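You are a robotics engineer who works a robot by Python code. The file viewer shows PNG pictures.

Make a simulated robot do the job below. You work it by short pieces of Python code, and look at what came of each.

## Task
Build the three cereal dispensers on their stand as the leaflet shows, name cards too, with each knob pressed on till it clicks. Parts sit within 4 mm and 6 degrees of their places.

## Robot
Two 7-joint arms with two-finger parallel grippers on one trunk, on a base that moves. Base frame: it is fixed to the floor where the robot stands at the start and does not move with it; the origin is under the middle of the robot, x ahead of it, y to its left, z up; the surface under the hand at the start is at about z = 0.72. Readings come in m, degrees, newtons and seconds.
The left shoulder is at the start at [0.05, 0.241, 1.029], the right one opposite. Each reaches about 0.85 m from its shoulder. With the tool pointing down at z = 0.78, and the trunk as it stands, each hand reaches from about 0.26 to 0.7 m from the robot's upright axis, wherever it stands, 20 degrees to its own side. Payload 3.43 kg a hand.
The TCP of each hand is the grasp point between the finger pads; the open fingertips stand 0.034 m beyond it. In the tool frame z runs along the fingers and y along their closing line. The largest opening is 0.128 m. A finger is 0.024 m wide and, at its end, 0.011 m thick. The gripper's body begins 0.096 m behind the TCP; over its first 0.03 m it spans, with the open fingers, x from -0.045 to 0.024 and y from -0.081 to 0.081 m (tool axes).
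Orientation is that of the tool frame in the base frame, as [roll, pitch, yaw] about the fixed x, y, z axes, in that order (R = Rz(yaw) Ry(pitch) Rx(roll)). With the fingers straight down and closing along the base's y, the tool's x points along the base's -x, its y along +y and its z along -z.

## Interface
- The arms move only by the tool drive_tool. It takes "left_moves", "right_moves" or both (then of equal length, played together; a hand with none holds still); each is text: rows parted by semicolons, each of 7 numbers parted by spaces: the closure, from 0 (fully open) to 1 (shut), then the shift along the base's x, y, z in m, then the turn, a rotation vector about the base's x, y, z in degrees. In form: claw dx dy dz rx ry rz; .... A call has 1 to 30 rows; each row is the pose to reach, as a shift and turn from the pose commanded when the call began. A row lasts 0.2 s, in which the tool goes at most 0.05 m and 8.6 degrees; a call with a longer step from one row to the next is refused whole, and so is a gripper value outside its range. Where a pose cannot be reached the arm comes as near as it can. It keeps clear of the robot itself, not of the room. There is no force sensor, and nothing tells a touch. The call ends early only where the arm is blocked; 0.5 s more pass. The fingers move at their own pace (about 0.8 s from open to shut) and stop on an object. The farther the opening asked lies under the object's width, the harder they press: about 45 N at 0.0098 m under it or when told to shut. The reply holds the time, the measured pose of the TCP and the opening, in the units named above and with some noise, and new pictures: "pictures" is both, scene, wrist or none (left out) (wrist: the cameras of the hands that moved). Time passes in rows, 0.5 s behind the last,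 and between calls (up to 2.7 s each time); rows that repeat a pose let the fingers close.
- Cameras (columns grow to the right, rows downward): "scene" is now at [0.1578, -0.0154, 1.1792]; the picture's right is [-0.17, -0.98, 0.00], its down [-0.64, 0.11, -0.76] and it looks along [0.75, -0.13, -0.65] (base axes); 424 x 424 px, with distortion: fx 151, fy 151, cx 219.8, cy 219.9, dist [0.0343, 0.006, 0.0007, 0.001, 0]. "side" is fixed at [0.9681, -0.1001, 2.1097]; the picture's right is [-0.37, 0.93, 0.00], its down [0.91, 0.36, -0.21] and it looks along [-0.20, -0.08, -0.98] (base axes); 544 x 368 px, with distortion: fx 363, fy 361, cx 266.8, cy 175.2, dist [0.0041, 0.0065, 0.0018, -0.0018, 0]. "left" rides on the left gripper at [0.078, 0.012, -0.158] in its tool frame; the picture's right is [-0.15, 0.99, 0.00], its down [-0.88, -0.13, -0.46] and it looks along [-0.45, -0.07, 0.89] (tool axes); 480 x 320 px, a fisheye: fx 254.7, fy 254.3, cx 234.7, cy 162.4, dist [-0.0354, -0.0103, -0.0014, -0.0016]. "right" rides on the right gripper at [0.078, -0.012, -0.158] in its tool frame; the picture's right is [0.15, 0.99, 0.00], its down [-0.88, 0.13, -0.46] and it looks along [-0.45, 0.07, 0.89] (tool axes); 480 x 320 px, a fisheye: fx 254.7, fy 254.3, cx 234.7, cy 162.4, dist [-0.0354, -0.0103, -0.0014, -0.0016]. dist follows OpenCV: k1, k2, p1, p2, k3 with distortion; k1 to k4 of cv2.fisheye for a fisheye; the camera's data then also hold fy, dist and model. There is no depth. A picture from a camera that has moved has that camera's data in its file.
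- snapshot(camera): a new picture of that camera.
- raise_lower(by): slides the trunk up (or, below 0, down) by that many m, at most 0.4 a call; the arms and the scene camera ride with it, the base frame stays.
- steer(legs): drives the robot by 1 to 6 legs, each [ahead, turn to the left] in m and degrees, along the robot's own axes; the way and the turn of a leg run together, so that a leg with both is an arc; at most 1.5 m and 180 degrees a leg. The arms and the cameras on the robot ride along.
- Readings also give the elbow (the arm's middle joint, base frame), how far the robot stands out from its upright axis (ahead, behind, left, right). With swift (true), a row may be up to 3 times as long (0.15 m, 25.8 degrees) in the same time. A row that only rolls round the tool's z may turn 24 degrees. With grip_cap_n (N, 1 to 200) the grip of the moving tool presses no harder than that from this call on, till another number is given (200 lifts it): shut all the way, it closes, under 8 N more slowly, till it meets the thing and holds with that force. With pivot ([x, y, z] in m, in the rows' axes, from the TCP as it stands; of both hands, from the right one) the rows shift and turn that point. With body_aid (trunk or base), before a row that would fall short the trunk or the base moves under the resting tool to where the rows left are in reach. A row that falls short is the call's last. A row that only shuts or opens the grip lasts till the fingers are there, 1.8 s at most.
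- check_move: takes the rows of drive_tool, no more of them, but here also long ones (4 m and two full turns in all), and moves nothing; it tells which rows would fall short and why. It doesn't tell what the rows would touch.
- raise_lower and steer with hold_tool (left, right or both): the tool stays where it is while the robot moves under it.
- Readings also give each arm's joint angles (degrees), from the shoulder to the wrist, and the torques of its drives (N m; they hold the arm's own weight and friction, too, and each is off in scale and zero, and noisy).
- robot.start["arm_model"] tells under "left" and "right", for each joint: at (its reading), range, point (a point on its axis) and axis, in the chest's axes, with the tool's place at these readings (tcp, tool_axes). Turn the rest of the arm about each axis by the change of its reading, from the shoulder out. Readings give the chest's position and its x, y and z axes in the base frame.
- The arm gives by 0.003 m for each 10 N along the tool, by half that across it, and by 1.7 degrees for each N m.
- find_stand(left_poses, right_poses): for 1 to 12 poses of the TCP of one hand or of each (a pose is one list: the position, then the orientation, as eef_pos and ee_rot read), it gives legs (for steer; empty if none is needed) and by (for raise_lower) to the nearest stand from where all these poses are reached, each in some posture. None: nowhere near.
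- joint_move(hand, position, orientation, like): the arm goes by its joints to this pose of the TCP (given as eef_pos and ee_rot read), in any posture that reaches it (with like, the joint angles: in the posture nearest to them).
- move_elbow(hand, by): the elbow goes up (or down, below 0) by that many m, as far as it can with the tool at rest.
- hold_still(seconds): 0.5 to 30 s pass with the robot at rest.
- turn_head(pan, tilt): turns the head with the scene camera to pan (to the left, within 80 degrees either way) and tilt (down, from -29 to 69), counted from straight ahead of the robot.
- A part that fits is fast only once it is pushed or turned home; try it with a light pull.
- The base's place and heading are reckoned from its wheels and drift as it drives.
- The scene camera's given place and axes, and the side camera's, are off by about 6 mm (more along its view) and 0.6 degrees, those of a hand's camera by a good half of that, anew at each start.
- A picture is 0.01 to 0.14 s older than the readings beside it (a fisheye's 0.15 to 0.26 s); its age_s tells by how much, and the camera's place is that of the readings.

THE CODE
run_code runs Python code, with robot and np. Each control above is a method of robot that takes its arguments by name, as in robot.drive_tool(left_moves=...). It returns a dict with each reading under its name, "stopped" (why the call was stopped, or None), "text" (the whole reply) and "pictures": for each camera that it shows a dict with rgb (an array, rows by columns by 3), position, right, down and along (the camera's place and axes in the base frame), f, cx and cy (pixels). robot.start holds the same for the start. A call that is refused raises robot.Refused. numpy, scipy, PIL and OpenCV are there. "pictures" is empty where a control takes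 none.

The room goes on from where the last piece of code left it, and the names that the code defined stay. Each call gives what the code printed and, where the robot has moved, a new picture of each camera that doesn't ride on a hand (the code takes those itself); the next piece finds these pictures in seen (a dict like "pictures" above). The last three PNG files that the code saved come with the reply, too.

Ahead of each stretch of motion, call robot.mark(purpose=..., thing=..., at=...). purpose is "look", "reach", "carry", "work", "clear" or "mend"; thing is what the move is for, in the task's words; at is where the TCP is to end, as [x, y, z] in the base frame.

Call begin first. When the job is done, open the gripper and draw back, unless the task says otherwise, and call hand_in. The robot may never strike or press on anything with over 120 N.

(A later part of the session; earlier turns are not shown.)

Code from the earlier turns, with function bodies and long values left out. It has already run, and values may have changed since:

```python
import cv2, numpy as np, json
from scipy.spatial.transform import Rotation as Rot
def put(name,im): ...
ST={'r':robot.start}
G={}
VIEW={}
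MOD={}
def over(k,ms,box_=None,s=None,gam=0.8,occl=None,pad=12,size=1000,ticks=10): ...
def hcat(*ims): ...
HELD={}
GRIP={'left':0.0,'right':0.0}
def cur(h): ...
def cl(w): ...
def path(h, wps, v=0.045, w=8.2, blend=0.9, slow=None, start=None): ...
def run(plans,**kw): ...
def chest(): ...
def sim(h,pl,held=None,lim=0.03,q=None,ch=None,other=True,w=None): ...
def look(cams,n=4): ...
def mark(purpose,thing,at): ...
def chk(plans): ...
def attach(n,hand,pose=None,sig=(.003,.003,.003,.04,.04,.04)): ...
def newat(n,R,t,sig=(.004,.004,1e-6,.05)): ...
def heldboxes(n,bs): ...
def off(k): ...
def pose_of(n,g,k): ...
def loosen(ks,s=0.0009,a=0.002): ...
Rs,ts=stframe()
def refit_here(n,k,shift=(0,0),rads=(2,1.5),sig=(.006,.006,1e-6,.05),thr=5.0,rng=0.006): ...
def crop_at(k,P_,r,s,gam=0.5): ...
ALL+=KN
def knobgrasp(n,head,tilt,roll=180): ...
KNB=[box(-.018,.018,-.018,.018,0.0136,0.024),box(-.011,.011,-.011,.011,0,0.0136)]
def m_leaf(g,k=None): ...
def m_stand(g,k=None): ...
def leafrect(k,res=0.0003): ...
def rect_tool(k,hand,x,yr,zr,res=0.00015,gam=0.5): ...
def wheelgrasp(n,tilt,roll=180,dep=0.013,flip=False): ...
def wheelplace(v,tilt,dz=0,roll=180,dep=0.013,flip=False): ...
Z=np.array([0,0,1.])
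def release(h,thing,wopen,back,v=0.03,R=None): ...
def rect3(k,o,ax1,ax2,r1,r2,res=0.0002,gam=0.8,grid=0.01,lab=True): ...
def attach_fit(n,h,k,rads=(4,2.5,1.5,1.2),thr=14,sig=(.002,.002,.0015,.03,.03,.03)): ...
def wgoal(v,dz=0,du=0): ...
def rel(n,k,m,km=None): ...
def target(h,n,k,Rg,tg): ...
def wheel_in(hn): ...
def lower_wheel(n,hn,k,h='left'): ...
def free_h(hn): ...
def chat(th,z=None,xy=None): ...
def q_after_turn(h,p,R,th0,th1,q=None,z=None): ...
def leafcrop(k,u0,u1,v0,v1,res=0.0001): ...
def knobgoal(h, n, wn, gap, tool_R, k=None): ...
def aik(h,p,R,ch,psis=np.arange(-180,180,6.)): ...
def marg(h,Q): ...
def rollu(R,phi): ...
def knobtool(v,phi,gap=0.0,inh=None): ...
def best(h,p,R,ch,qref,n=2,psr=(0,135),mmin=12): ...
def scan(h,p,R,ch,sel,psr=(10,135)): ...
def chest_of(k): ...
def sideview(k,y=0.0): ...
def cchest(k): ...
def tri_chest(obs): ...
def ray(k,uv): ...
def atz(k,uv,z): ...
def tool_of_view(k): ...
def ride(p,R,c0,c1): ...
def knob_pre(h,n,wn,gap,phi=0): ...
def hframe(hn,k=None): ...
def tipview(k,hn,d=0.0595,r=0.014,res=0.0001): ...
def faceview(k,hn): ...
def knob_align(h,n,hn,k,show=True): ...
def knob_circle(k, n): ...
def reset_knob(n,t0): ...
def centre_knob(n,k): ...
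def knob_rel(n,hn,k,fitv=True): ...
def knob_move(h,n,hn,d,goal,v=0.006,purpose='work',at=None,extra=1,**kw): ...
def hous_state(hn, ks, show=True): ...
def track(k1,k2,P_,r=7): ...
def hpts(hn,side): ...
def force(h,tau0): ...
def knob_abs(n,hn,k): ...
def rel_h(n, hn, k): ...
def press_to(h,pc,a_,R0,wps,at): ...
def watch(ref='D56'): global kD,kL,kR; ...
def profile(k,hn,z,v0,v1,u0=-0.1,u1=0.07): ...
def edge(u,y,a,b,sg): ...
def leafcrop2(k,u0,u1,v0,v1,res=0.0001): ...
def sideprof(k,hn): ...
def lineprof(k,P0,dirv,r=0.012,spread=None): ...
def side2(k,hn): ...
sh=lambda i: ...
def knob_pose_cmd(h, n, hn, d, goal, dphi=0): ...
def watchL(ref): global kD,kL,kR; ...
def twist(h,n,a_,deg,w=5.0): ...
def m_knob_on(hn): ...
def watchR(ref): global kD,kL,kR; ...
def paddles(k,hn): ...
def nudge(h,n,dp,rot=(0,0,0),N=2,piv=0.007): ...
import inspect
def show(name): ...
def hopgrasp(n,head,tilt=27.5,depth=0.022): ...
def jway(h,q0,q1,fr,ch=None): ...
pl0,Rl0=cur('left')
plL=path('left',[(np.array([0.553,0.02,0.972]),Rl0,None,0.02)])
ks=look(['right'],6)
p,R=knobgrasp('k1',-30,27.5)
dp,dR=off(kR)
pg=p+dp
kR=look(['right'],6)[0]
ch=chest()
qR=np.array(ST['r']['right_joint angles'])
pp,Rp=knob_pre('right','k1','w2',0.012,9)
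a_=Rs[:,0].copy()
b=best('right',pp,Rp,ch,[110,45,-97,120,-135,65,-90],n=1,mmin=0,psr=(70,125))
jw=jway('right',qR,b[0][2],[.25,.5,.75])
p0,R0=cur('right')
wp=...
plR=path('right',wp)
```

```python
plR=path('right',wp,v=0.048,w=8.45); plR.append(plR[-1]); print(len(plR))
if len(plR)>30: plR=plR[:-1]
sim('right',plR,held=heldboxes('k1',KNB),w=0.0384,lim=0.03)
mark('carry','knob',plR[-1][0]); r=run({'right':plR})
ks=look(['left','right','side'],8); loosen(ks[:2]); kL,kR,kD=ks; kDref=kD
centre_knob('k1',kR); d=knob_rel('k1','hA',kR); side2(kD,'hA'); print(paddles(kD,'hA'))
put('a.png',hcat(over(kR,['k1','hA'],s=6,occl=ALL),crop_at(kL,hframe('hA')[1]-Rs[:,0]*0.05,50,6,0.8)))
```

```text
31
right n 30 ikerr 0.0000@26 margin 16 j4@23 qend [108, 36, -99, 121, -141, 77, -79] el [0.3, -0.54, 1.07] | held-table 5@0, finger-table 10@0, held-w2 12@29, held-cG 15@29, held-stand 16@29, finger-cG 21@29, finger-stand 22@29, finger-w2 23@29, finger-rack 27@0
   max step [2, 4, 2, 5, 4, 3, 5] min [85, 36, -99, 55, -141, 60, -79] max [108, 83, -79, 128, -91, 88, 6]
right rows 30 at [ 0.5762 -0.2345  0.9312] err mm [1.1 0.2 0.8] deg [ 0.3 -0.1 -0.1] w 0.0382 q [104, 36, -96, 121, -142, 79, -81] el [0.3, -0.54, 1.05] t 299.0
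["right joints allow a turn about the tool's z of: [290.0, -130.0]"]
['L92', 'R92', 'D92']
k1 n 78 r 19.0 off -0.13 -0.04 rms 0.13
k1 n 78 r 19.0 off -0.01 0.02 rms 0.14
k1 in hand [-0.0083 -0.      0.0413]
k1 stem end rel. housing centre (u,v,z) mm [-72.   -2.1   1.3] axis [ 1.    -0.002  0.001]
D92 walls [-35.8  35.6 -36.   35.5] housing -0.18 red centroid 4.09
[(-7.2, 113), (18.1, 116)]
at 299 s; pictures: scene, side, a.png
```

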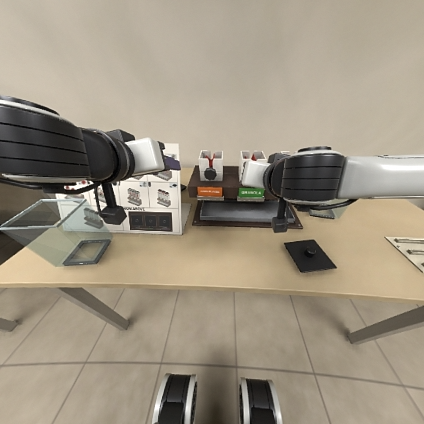

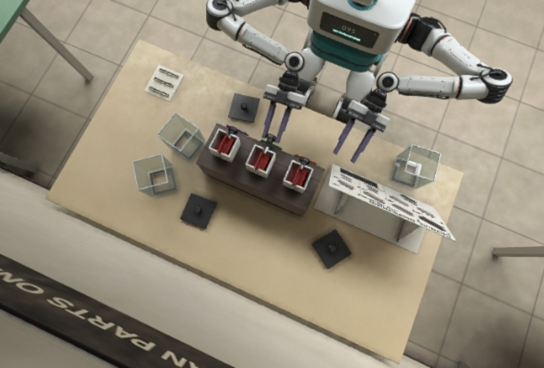

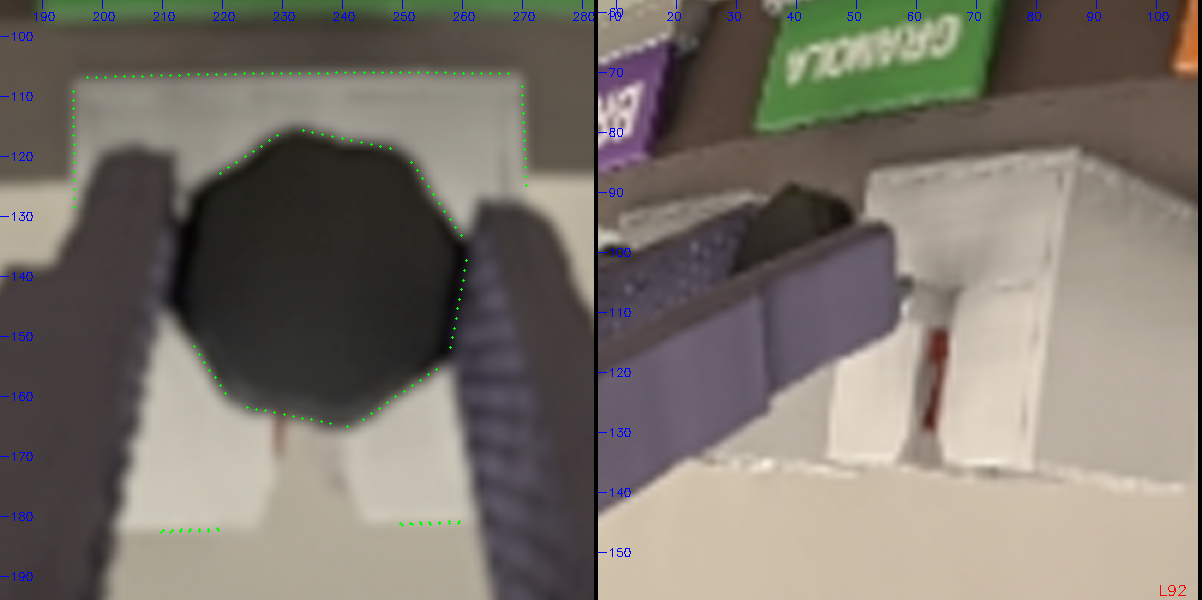

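```python
knob_abs('k1','hA',kR); rel_h('k1','hA',kR)
R_,t_=hframe('hA')
put('b.png',rect3(kD,t_,R_[:,0],R_[:,1],(-.12,.05),(-.05,.05),0.0002,gam=0.7))
for u in(-0.05,-0.043,-0.078,-0.09):
    s,c=lineprof(kD,t_+R_[:,0]*u,R_[:,1],0.04,R_[:,0]*0.002); y=c.mean(1); print(u,[(int(a),int(b)) for a,b in zip(s[::8],y[::8])])
```

```text
k1 n 78 r 19.1 off 0.00 -0.00 rms 0.13
knob [-72.2  -2.4   1.3] by readings [-70.4   0.1   1. ]
housing moved [ 0.2 -0.3 -0.1] knob rel housing [-72.4  -2.2   1.3]
-0.05 [(-40, 124), (-39, 120), (-38, 116), (-37, 115), (-36, 115), (-35, 113), (-35, 111), (-34, 108), (-33, 107), (-32, 106), (-31, 105), (-31, 105), (-30, 108), (-29, 114), (-28, 120), (-27, 125), (-27, 128), (-26, 129), (-25, 130), (-24, 128), (-23, 124), (-23, 120), (-22, 119), (-21, 119), (-20, 118), (-19, 116), (-19, 115), (-18, 115), (-17, 114), (-16, 109), (-15, 103), (-15, 98), (-14, 94), (-13, 89), (-12, 83), (-11, 76), (-11, 71), (-10, 66), (-9, 63), (-8, 60), (-7, 60), (-7, 65), (-6, 75), (-5, 92), (-4, 113), (-3, 137), (-3, 161), (-2, 183), (-1, 201), (0, 213), (0, 216), (0, 212), (1, 201), (2, 186), (3, 171), (4, 156), (4, 141), (5, 128), (6, 117), (7, 111), (8, 107), (8, 103), (9, 98), (10, 94), (11, 93), (12, 92), (12, 92), (13, 95), (14, 101), (15, 110), (16, 119), (16, 126), (17, 128), (18, 128), (19, 127), (20, 123), (20, 117), (21, 112), (22, 111), (23, 110), (24, 109), (24, 107), (25, 106), (26, 107), (27, 106), (28, 104), (28, 101), (29, 99), (30, 97), (31, 95), (32, 90), (32, 85), (33, 80), (34, 76), (35, 71), (36, 65), (36, 60), (37, 59), (38, 59), (39, 58)]
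-0.043 [(-40, 162), (-39, 148), (-38, 135), (-37, 123), (-36, 114), (-35, 108), (-35, 105), (-34, 106), (-33, 110), (-32, 115), (-31, 121), (-31, 125), (-30, 125), (-29, 125), (-28, 126), (-27, 127), (-27, 127), (-26, 124), (-25, 123), (-24, 123), (-23, 124), (-23, 122), (-22, 120), (-21, 120), (-20, 120), (-19, 121), (-19, 120), (-18, 118), (-17, 116), (-16, 115), (-15, 114), (-15, 112), (-14, 109), (-13, 108), (-12, 107), (-11, 106), (-11, 104), (-10, 102), (-9, 98), (-8, 93), (-7, 87), (-7, 85), (-6, 89), (-5, 102), (-4, 121), (-3, 141), (-3, 162), (-2, 183), (-1, 199), (0, 207), (0, 207), (0, 202), (1, 191), (2, 176), (3, 157), (4, 139), (4, 125), (5, 115), (6, 112), (7, 111), (8, 114), (8, 118), (9, 121), (10, 124), (11, 125), (12, 128), (12, 131), (13, 132), (14, 130), (15, 129), (16, 128), (16, 130), (17, 130), (18, 129), (19, 127), (20, 127), (20, 126), (21, 124), (22, 120), (23, 118), (24, 119), (24, 121), (25, 122), (26, 125), (27, 133), (28, 145), (28, 159), (29, 172), (30, 182), (31, 188), (32, 187), (32, 180), (33, 166), (34, 148), (35, 129), (36, 112), (36, 97), (37, 83), (38, 71), (39, 63)]
-0.078 [(-40, 146), (-39, 147), (-38, 147), (-37, 148), (-36, 147), (-35, 147), (-35, 147), (-34, 145), (-33, 142), (-32, 139), (-31, 135), (-31, 132), (-30, 130), (-29, 128), (-28, 127), (-27, 126), (-27, 126), (-26, 127), (-25, 127), (-24, 128), (-23, 130), (-23, 132), (-22, 135), (-21, 139), (-20, 144), (-19, 149), (-19, 153), (-18, 154), (-17, 154), (-16, 151), (-15, 144), (-15, 132), (-14, 116), (-13, 98), (-12, 81), (-11, 67), (-11, 56), (-10, 49), (-9, 47), (-8, 48), (-7, 51), (-7, 53), (-6, 54), (-5, 55), (-4, 55), (-3, 55), (-3, 56), (-2, 58), (-1, 59), (0, 61), (0, 60), (0, 58), (1, 54), (2, 48), (3, 41), (4, 36), (4, 35), (5, 38), (6, 45), (7, 54), (8, 67), (8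, 83), (9, 98), (10, 112), (11, 124), (12, 132), (12, 138), (13, 139), (14, 137), (15, 135), (16, 133), (16, 132), (17, 131), (18, 130), (19, 130), (20, 132), (20, 134), (21, 135), (22, 136), (23, 136), (24, 136), (24, 136), (25, 136), (26, 136), (27, 137), (28, 138), (28, 139), (29, 139), (30, 138), (31, 137), (32, 137), (32, 136), (33, 136), (34, 135), (35, 136), (36, 136), (36, 137), (37, 136), (38, 136), (39, 136)]
-0.09 [(-40, 145), (-39, 145), (-38, 143), (-37, 139), (-36, 134), (-35, 128), (-35, 119), (-34, 109), (-33, 99), (-32, 91), (-31, 86), (-31, 81), (-30, 78), (-29, 78), (-28, 78), (-27, 78), (-27, 76), (-26, 72), (-25, 66), (-24, 60), (-23, 51), (-23, 43), (-22, 36), (-21, 31), (-20, 29), (-19, 30), (-19, 32), (-18, 35), (-17, 38), (-16, 41), (-15, 44), (-15, 46), (-14, 48), (-13, 49), (-12, 49), (-11, 49), (-11, 49), (-10, 49), (-9, 50), (-8, 52), (-7, 54), (-7, 55), (-6, 55), (-5, 55), (-4, 55), (-3, 55), (-3, 56), (-2, 57), (-1, 57), (0, 57), (0, 54), (0, 51), (1, 46), (2, 41), (3, 36), (4, 31), (4, 27), (5, 24), (6, 22), (7, 20), (8, 20), (8, 21), (9, 23), (10, 28), (11, 33), (12, 40), (12, 47), (13, 55), (14, 62), (15, 69), (16, 73), (16, 75), (17, 78), (18, 81), (19, 83), (20, 84), (20, 84), (21, 83), (22, 81), (23, 79), (24, 76), (24, 75), (25, 75), (26, 77), (27, 80), (28, 86), (28, 94), (29, 104), (30, 114), (31, 123), (32, 130), (32, 136), (33, 141), (34, 143), (35, 143), (36, 143), (36, 143), (37, 143), (38, 143), (39, 142)]
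at 299 s; pictures: b.png
```

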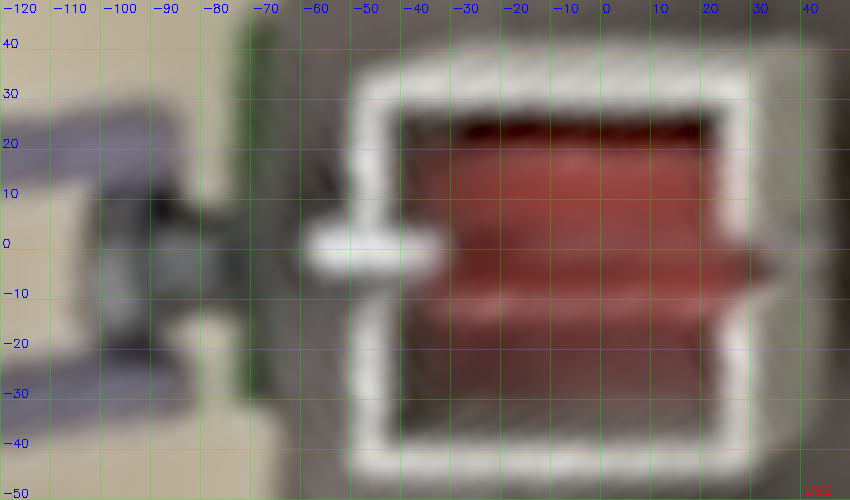

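```python
d=np.array([-0.072,-0.0023,0.0013])
pc,R0=knob_pose_cmd('right','k1','hA',d,(-0.0605,-0.0001,0.0003)); a_=hframe('hA')[0][:,0].copy(); print(a_,Rs[:,0])
pl=path('right',[(pc-a_*0.006,R0,None,0.006),(pc,R0,None,0.004)],blend=0.4); pl.append(pl[-1])
mark('carry','knob',pc); r=run({'right':pl})
tau0=np.array(r['right_joint torques'])
def watchM(ref):
    global kR,kL,kD
    ks=look(['left','right','side'],8); loosen(ks[:2]); kL,kR,kD=ks
    print('F',force('right',tau0)); knob_abs('k1','hA',kR); rel_h('k1','hA',kR); side2(kD,'hA'); print('paddles',paddles(kD,'hA'))
    put('a.png',hcat(over(kR,['k1','hA'],s=6,occl=ALL),crop_at(kL,hframe('hA')[1]-Rs[:,0]*0.03,40,7,0.8)))
    put('b.png',hcat(*[rect3(k,hframe('hA')[1],Rs[:,0],Rs[:,1],(-.095,.06),(-.05,.05),0.0003,gam=0.7) for k in(ref,kD)]))
watchM(kDref)
```

```text
[ 0.9993 -0.0363  0.    ] [ 0.9993 -0.0374  0.    ]
right rows 5 at [ 0.5853 -0.2339  0.931 ] err mm [-1.4 -1.   1.6] deg [ 0.2 -0.1 -0.2] w 0.0382 q [104, 36, -96, 119, -142, 77, -82] el [0.31, -0.53, 1.06] t 300.3
["right joints allow a turn about the tool's z of: [290.0, -130.0]"]
['L93', 'R93', 'D93']
F [0. 0. 0.]
k1 n 78 r 19.1 off 0.02 -0.03 rms 0.16
knob [-61.6  -0.2   0.4] by readings [-61.4   1.    0.8]
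housing moved [ 1.4 -0.3 -0.3] knob rel housing [-63.    0.1   0.6]
D93 walls [-35.9  35.6 -36.   35.6] housing -0.18 red centroid 4.14
paddles [(-7.2, 112), (18.1, 116)]
at 300 s; pictures: scene, side, a.png, b.png
```

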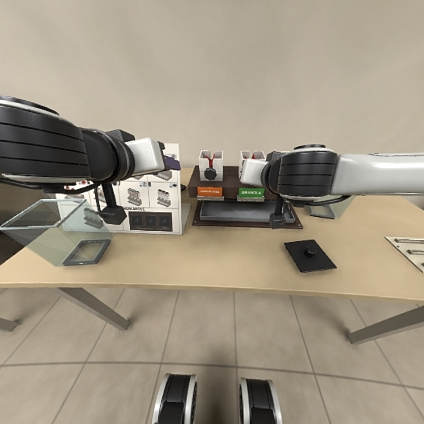

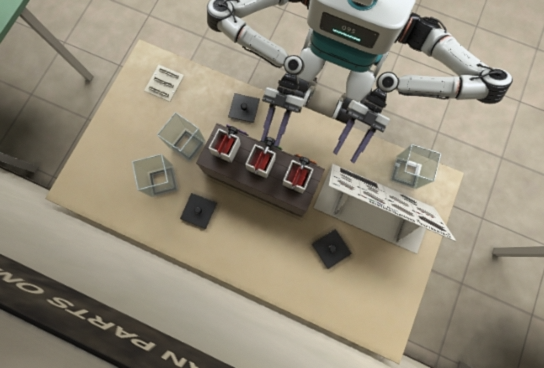

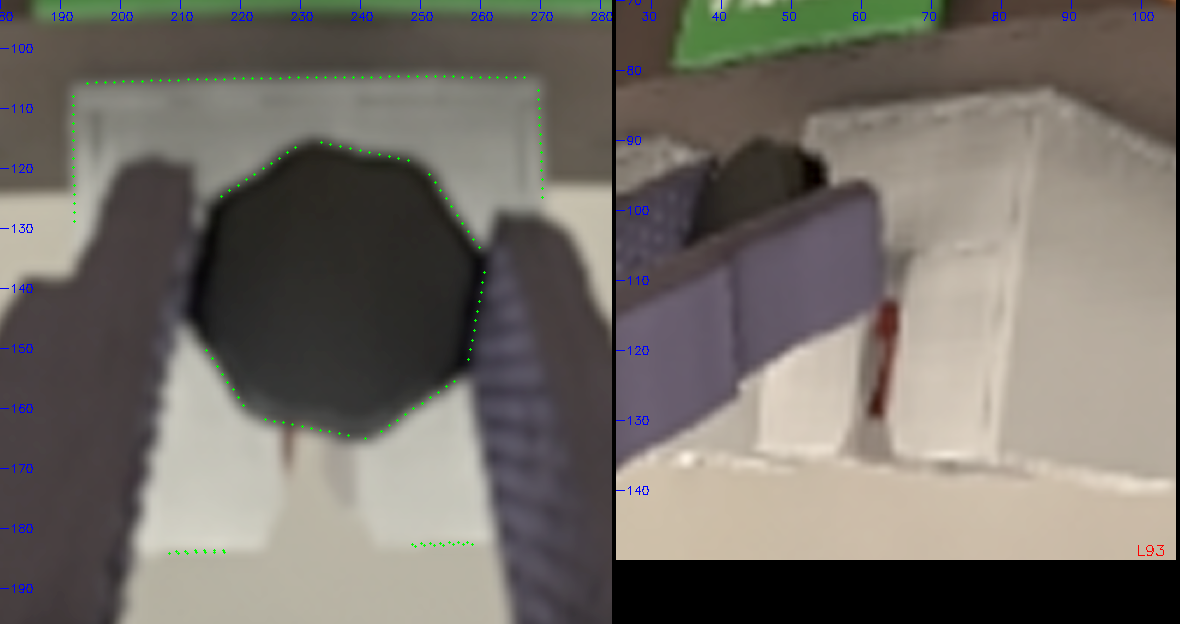

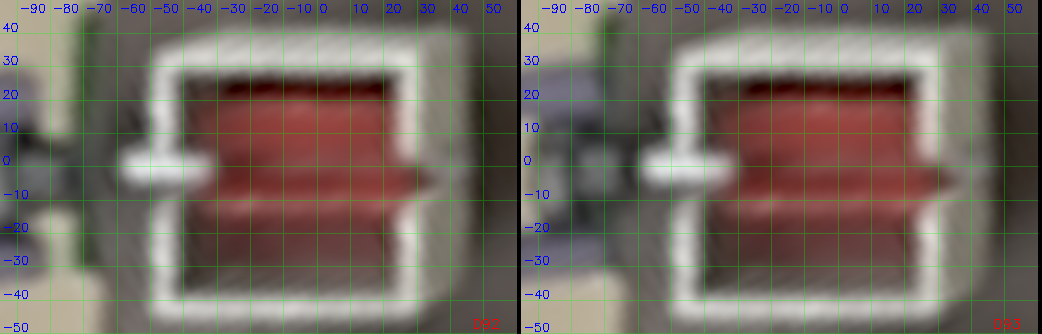

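```python
pc=pc+a_*0.0008; kDref=kD
press_to('right',pc,a_,R0,[(0.017,0,.005),(0.027,-0.006,.004)],pc+a_*0.014)
watchM(kDref)
```

```text
None err [-8.9  0.1  5. ] [ 0.3 -0.1 -0.1] 0.0382 302.2 [0.0133, -0.117, 0.9927]
['L94', 'R94', 'D94']
F [16.9  2.9 -5.8]
k1 n 51 r 19.2 off 0.09 0.11 rms 0.19
knob [-42.7   0.2  -0.1] by readings [-41.1   2.2  -1.8]
housing moved [ 0.9 -0.4 -0.1] knob rel housing [-43.6   0.6   0. ]
D94 walls [-35.5  35.8 -35.3  35.8] housing 0.19 red centroid 4.64
paddles [(-7.3, 111), (17.8, 114)]
at 302 s; pictures: scene, side, a.png, b.png
```

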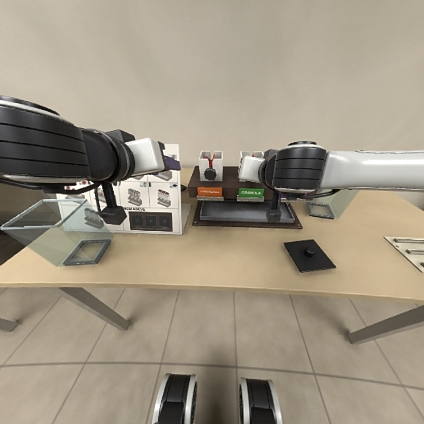

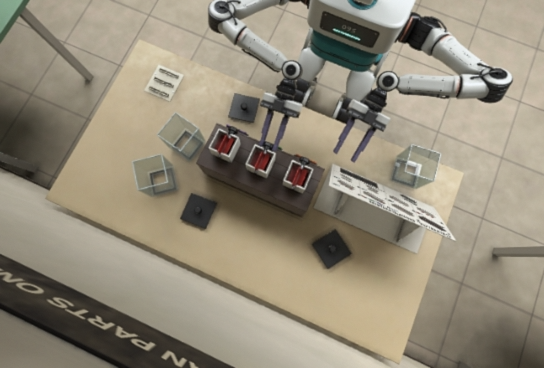

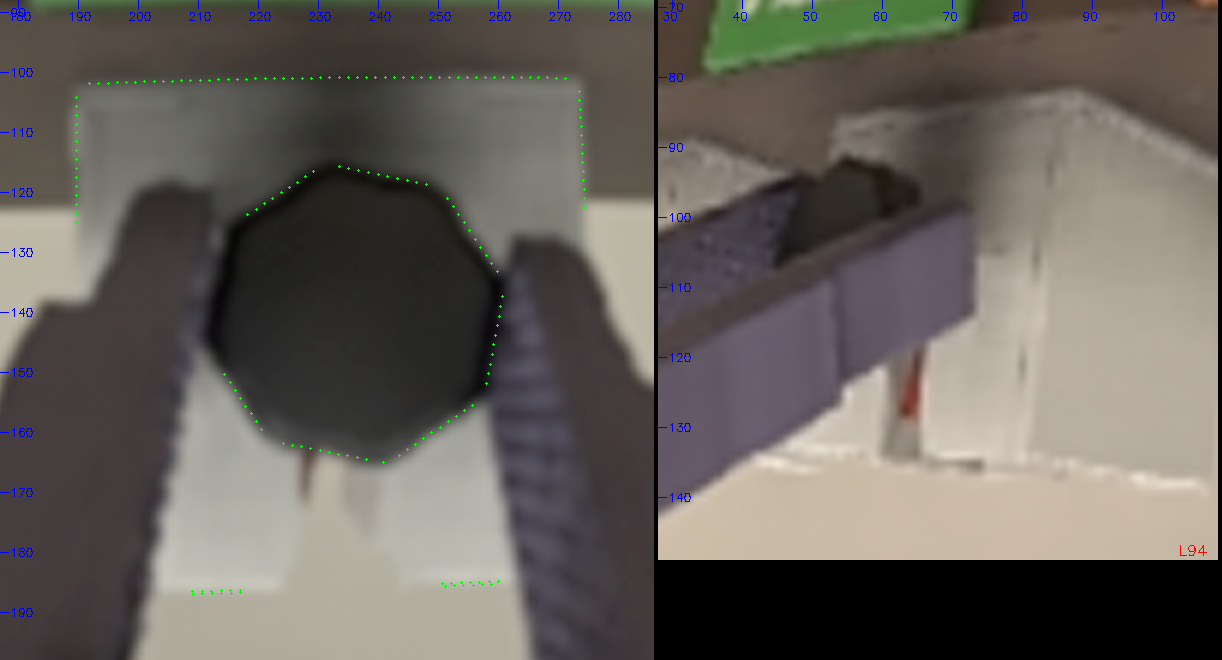

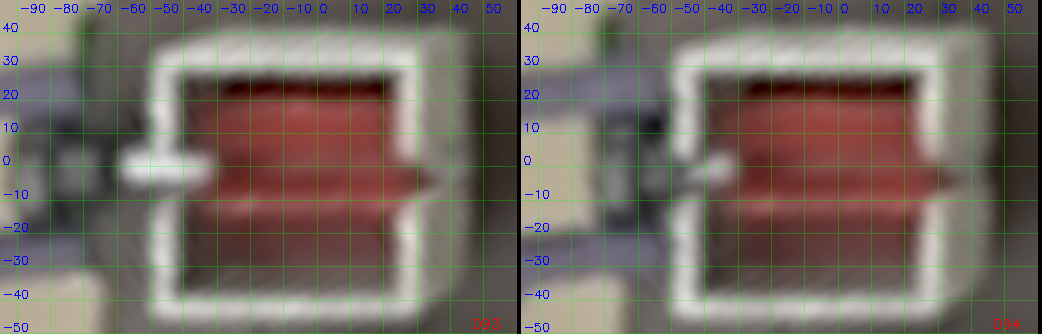

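```python
twist('right','k1',a_,-15)
watchM(kD)
```

```text
None err [-9.7 -0.7  6.4] [ 0.1 -0.2 -0.1] 0.0382 303.2 [ 108.   28. -102.  111. -139.   81.  -92.]
['L95', 'R95', 'D95']
F [20.   3.  -7.1]
k1 n 51 r 19.1 off 0.10 0.07 rms 0.09
knob [-42.9   1.2   0.4] by readings [-41.9   1.4  -0.4]
housing moved [0.3 0.1 0.4] knob rel housing [-43.2   1.1  -0.1]
D95 walls [-35.6  35.8 -35.4  36. ] housing 0.21 red centroid 3.31
paddles [(-19.1, 93), (-2.2, 119), (20.8, 103)]
at 303 s; pictures: scene, side, a.png, b.png
```

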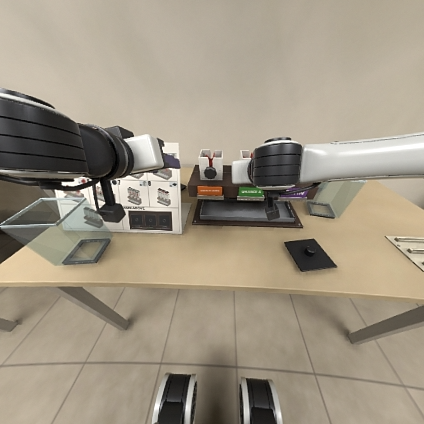

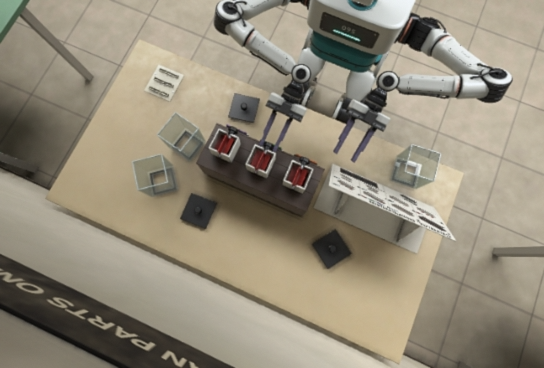

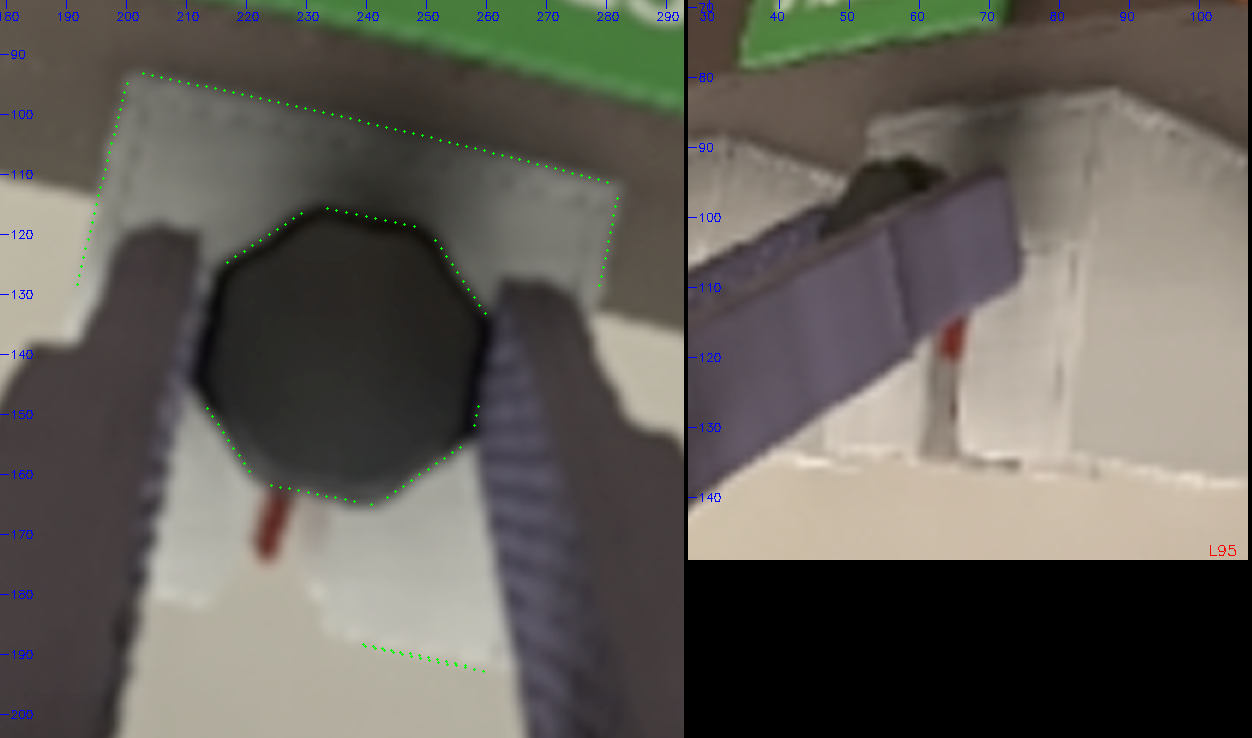

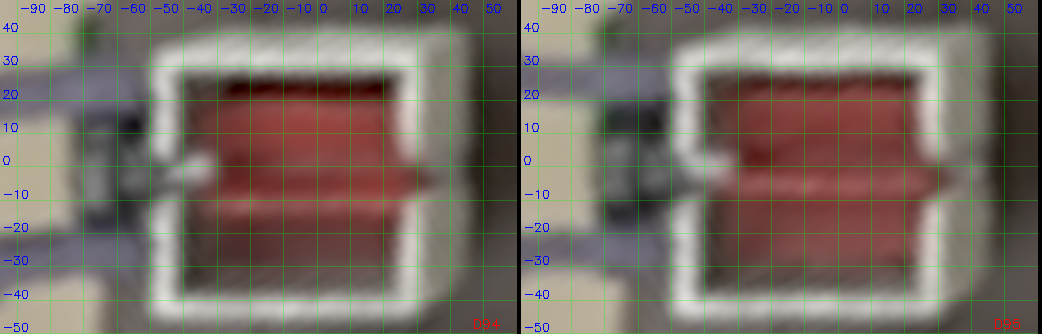

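```python
p1,R1=cur('right'); pc1=p1-a_*0.027+Z*0.006; kDp=kD
press_to('right',pc1,a_,R1,[(0.018,0,.005),(0.0105,-0.0005,.003)],pc1+a_*0.0105)
watchM(kDp)
```

```text
None err [ 1.8 -1.5  0.4] [ 0.  -0.2  0. ] 0.0382 304.7 [0.0143, -0.1176, 0.9892]
['L96', 'R96', 'D96']
F [-1.5 -1.9  0. ]
k1 n 57 r 19.1 off 0.15 0.03 rms 0.16
knob [-48.4   0.3   0.5] by readings [-46.8   0.7  -0.8]
housing moved [-1.1 -0.2  0.1] knob rel housing [-47.3   0.6   0.3]
D96 walls [-37.1  34.4 -37.   34.3] housing -1.38 red centroid 0.87
paddles [(-19.7, 94), (-2.4, 119), (20.6, 104)]
at 305 s; pictures: scene, side, a.png, b.png
```

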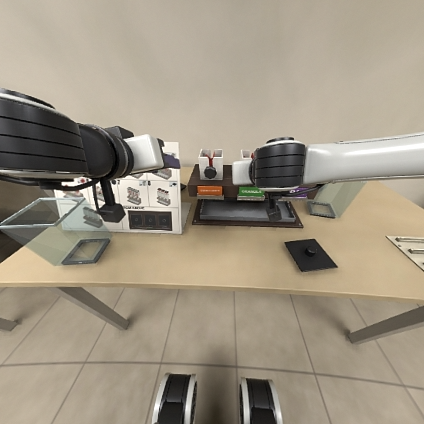

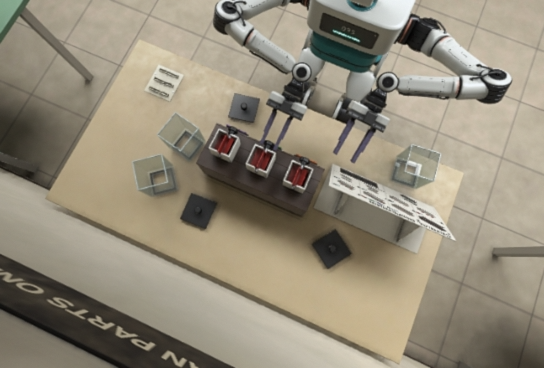

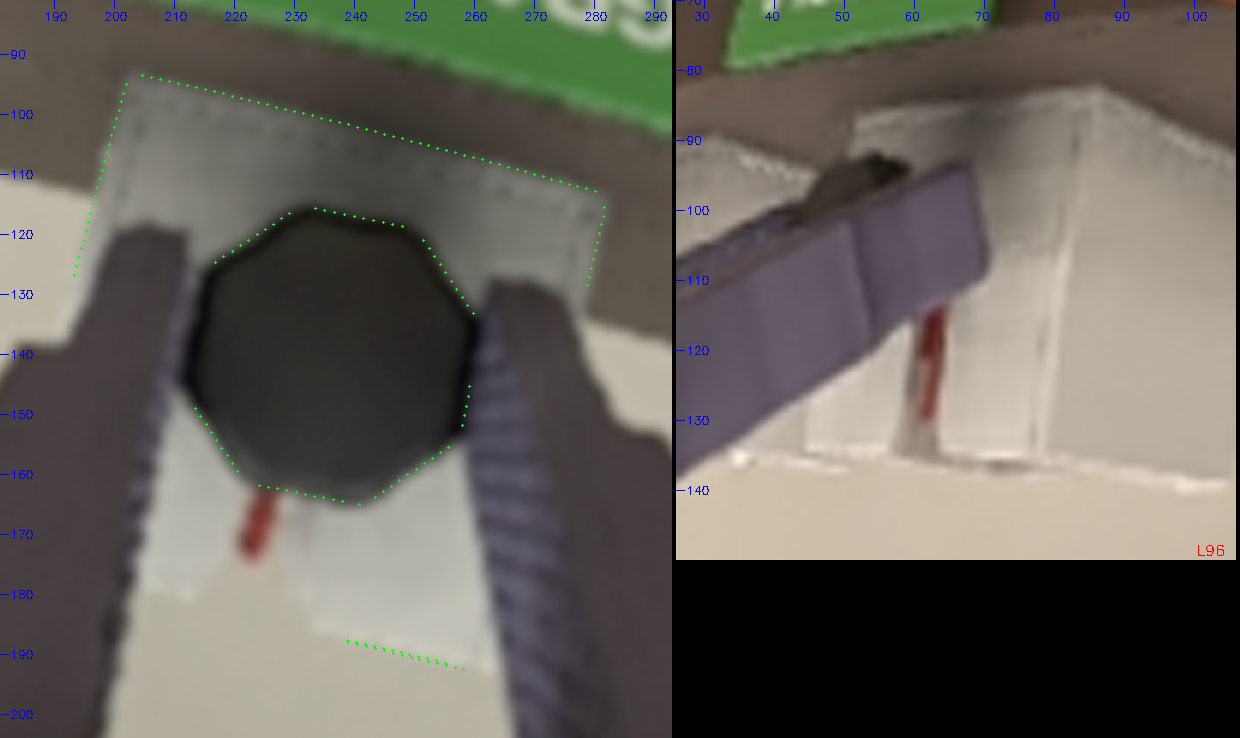

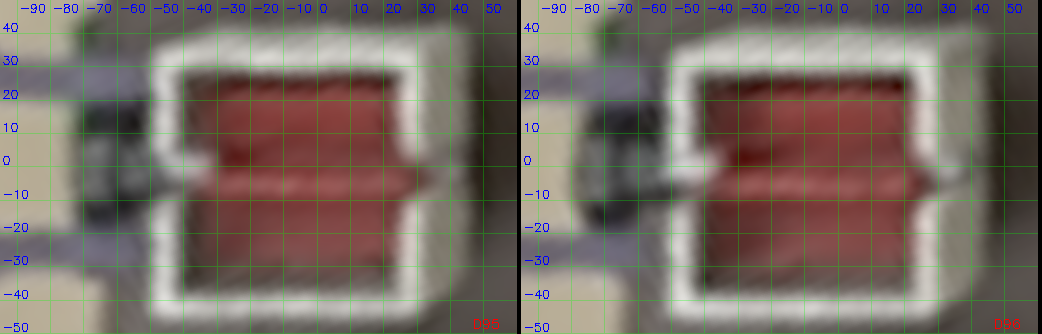

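```python
p0,R0_=cur('right'); tk=HELD['k1'][3]; e0=p0+R0_@tk; pl=[]
for i in(1,2,3):
    R2=Rot.from_rotvec(a_*np.radians(12*i/3)).as_matrix()@R0_; pl.append((e0-a_*0.0015*i/3-R2@tk,R2,GRIP['right']))
pl.append(pl[-1]); mark('work','knob',pl[-1][0]); kDp=kD
r=run({'right':pl}); watchM(kDp)
```

```text
right rows 4 at [ 0.6    -0.2344  0.9302] err mm [ 3.5 -1.8  1.2] deg [-0.3 -0.4 -0.5] w 0.0382 q [106, 33, -98, 116, -141, 77, -84] el [0.31, -0.52, 1.06] t 305.7
["right joints allow a turn about the tool's z of: [290.0, -120.0]"]
['L97', 'R97', 'D97']
F [-3.3 -0.2 -1.5]
k1 n 60 r 19.2 off 0.15 0.06 rms 0.12
knob [-48.7  -0.9   0.8] by readings [-46.6   0.1   0.1]
housing moved [-0.7 -0.2  0. ] knob rel housing [-48.   -0.7   0.7]
D97 walls [-38.6  32.8 -38.4  32.8] housing -2.84 red centroid -0.61
paddles [(-8.8, 117), (2.5, 104), (17.1, 120)]
at 306 s; pictures: scene, side, a.png, b.png
```

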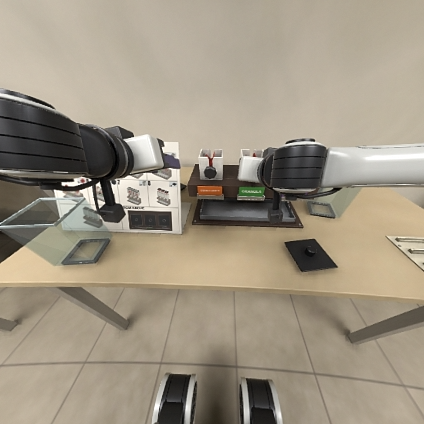

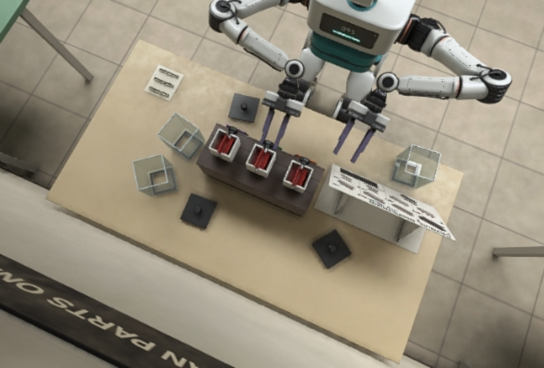

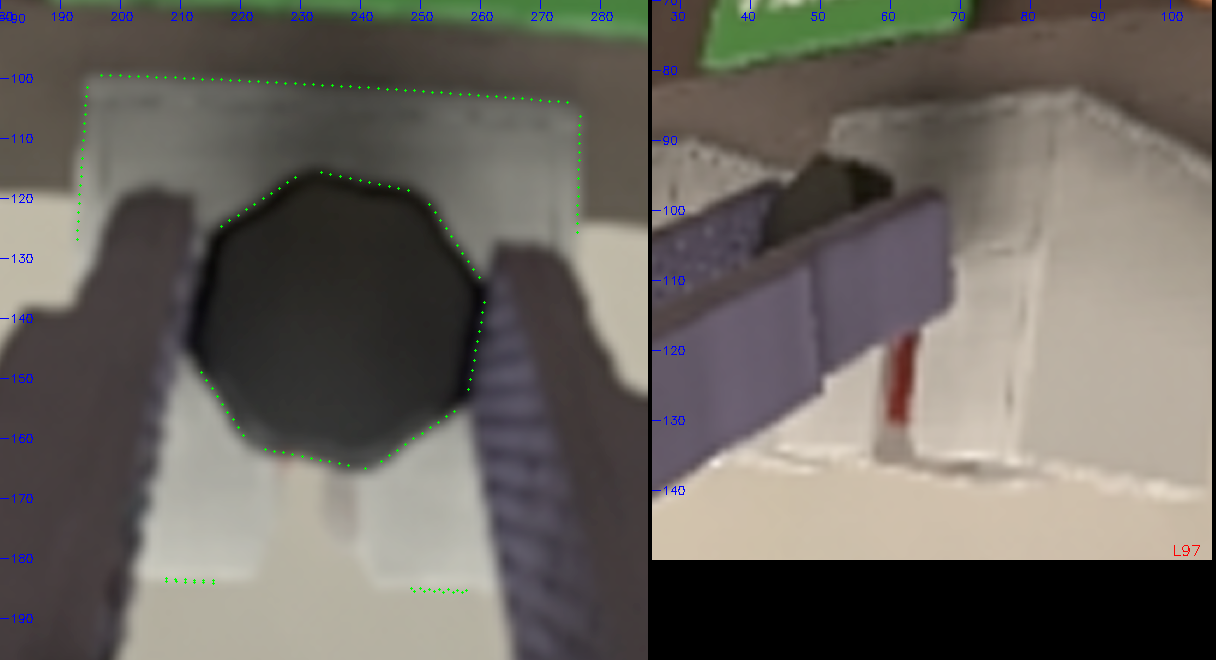

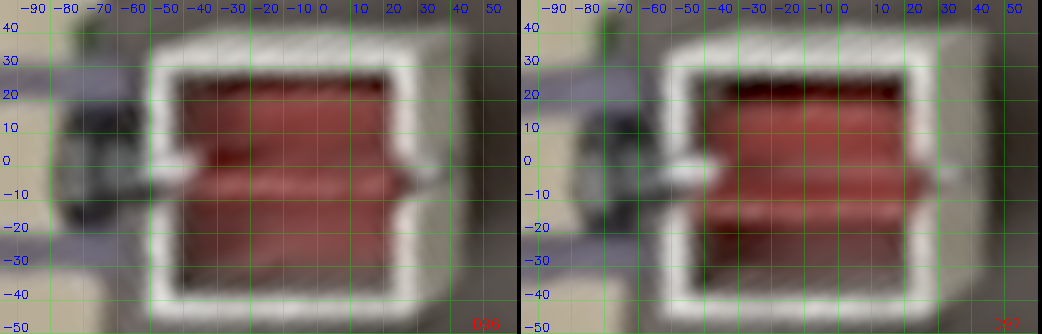

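```python
kDp=kD; nudge('right','k1',[0.0065,0.0008,-0.0008]); watchM(kDp)
```

```text
None err [-0.7 -0.3  0.6] [-0.1 -0.1 -0.4] 0.0382 306.5 [ 106.   33.  -98.  114. -141.   76.  -85.]
['L98', 'R98', 'D98']
F [ 2.3  1.  -3.1]
k1 n 56 r 19.2 off 0.14 0.05 rms 0.16
knob [-45.9   0.8  -0.1] by readings [-44.3   2.4  -1.5]
housing moved [-0.9  0.1  0. ] knob rel housing [-45.    0.7  -0.1]
D98 walls [-36.8  34.6 -36.6  34.6] housing -1.05 red centroid 2.48
paddles [(-7.4, 113), (17.6, 113)]
at 307 s; pictures: scene, side, a.png, b.png
```

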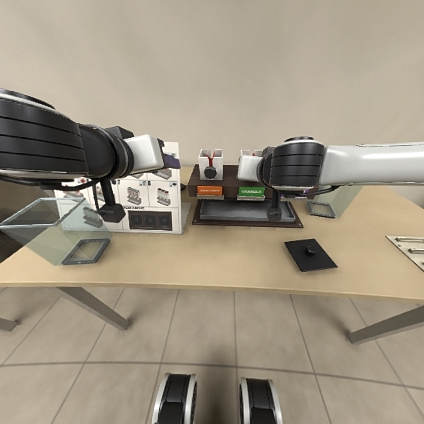

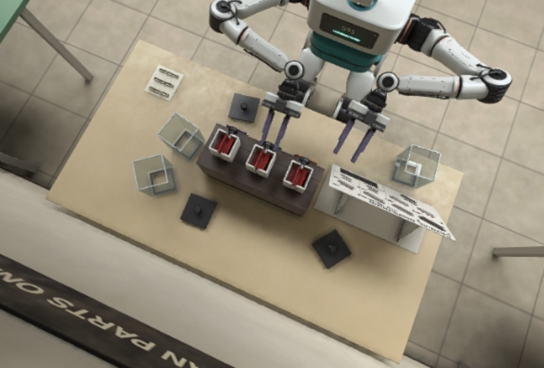

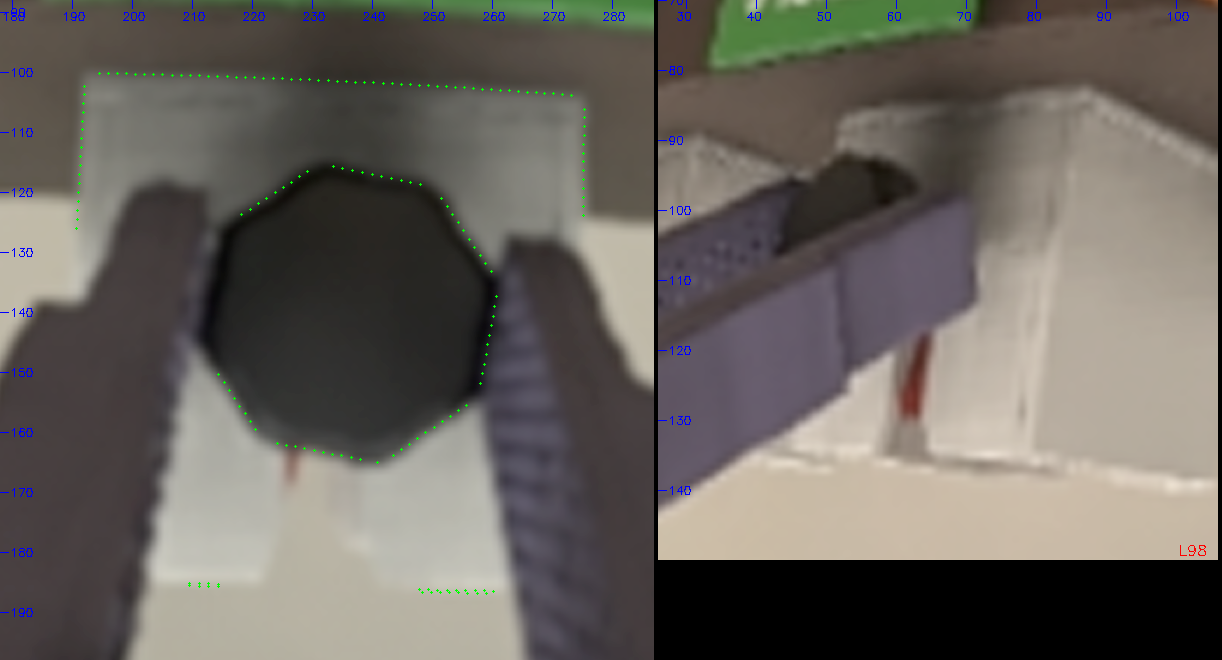

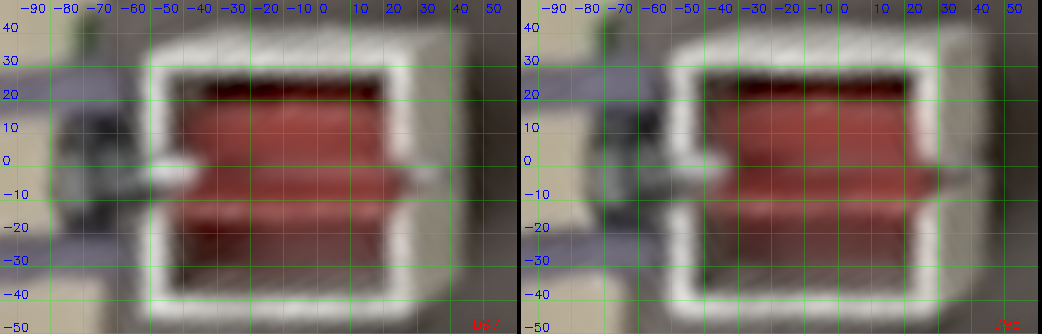

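```python
newat('k1',np.eye(3),hframe('hA')[1]-Rs[:,0]*0.046,sig=(.002,.002,.002,.05)); MOD['k1']=m_knob_on('hA')
r=release('right','knob',cl(0.054),-Rs[:,0]*0.05+Z*0.015,v=0.022)
ks=look(['left','right','side','scene'],8); loosen(ks[:2]); kL,kR,kD,kS=ks
for hn in('hC','hA','hB'): side2(kD,hn)
put('a.png',hcat(crop_at(kR,hframe('hA')[1]-Rs[:,0]*0.03,130,2.6,0.8),crop_at(kL,hframe('hA')[1]-Rs[:,0]*0.03,80,4,0.8)))
put('b.png',rect3(kD,hframe('hA')[1],Rs[:,1]*-1,Rs[:,0]*-1,(-.2,.2),(-.06,.1),0.0004,gam=0.7))
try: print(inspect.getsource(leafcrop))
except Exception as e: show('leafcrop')
show('mk_hopper'); show('mk_lid'); show('openbox'); show('measure')
```

```text
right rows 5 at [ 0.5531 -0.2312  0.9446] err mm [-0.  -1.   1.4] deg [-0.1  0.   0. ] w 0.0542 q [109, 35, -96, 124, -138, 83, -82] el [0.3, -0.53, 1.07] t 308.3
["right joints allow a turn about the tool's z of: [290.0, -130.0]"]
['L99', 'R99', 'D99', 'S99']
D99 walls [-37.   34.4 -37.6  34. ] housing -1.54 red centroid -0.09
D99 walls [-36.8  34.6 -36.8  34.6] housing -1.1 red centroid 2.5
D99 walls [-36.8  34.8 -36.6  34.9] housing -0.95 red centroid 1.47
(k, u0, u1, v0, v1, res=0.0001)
at 308 s; pictures: scene, side, a.png, b.png
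```

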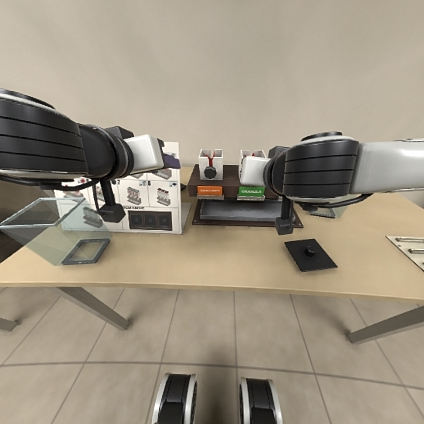

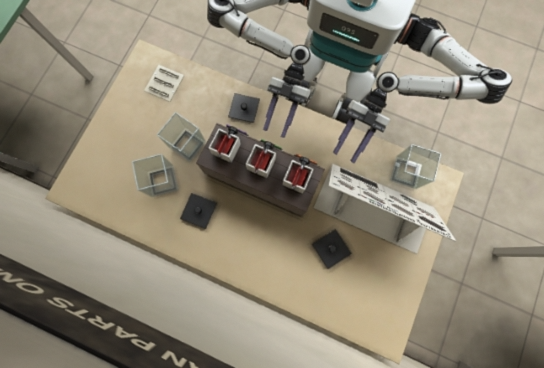

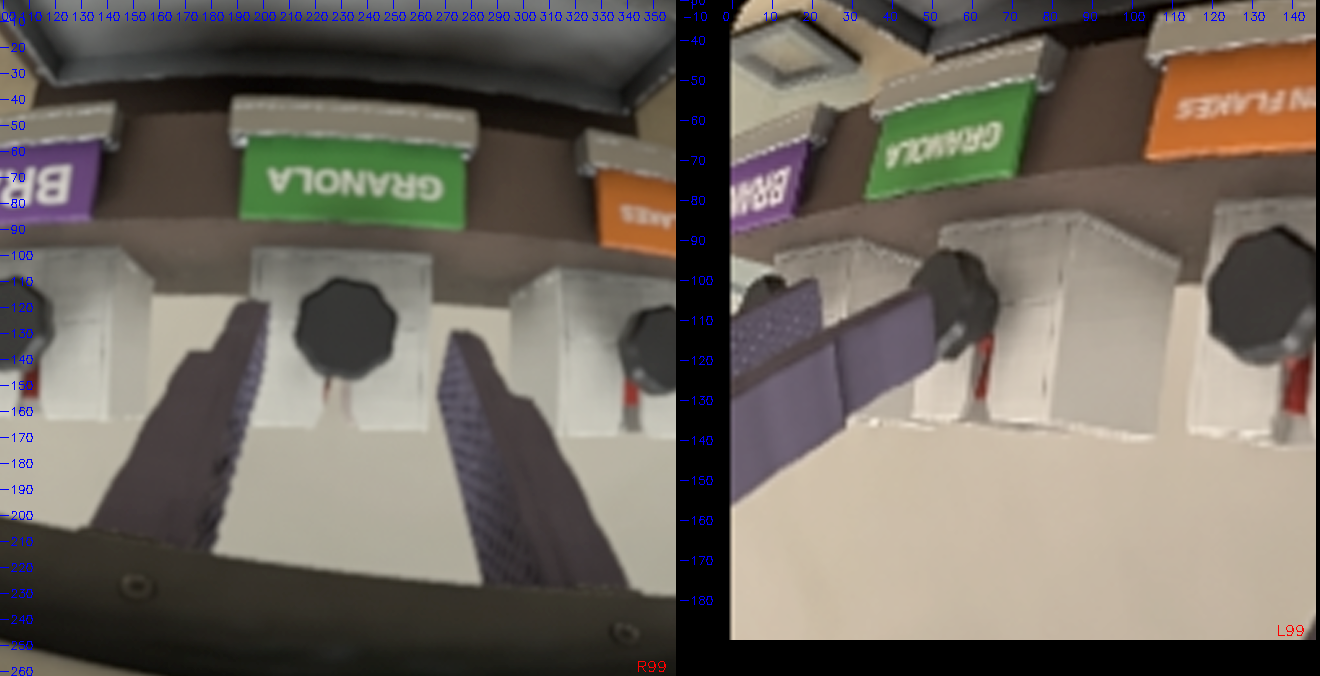

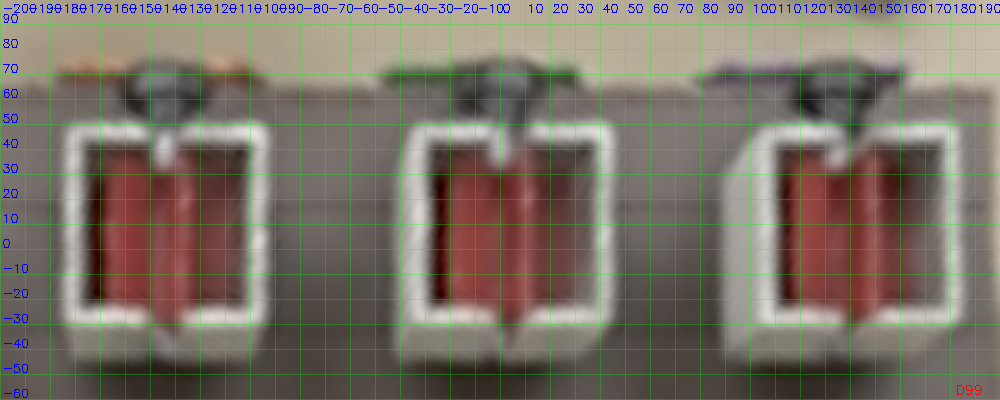

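```python
def full(k,s=2,gam=0.85):
    im=VIEW[k]['img']; im=(255*(np.clip(im,0,255)/255)**gam).astype(np.uint8); return cv2.resize(im,None,fx=s,fy=s,interpolation=cv2.INTER_CUBIC)
put('a.png',hcat(crop_at('R59',pose_of('gM',G,None)[1]+Z*0.01,70,4.5,0.8),crop_at('R60',pose_of('gM',G,None)[1]+Z*0.01,70,4.5,0.8)))
put('b.png',full(kL,2.5)[::-1,::-1].copy())
put('c.png',hcat(crop_at('L50',pose_of('gL',G,None)[1]+Z*0.01,70,4.5,0.8),crop_at(kS,pose_of('gL',G,None)[1]+Z*0.01,35,9,0.8)))
```

```text
at 308 s; pictures: a.png, b.png, c.png
```

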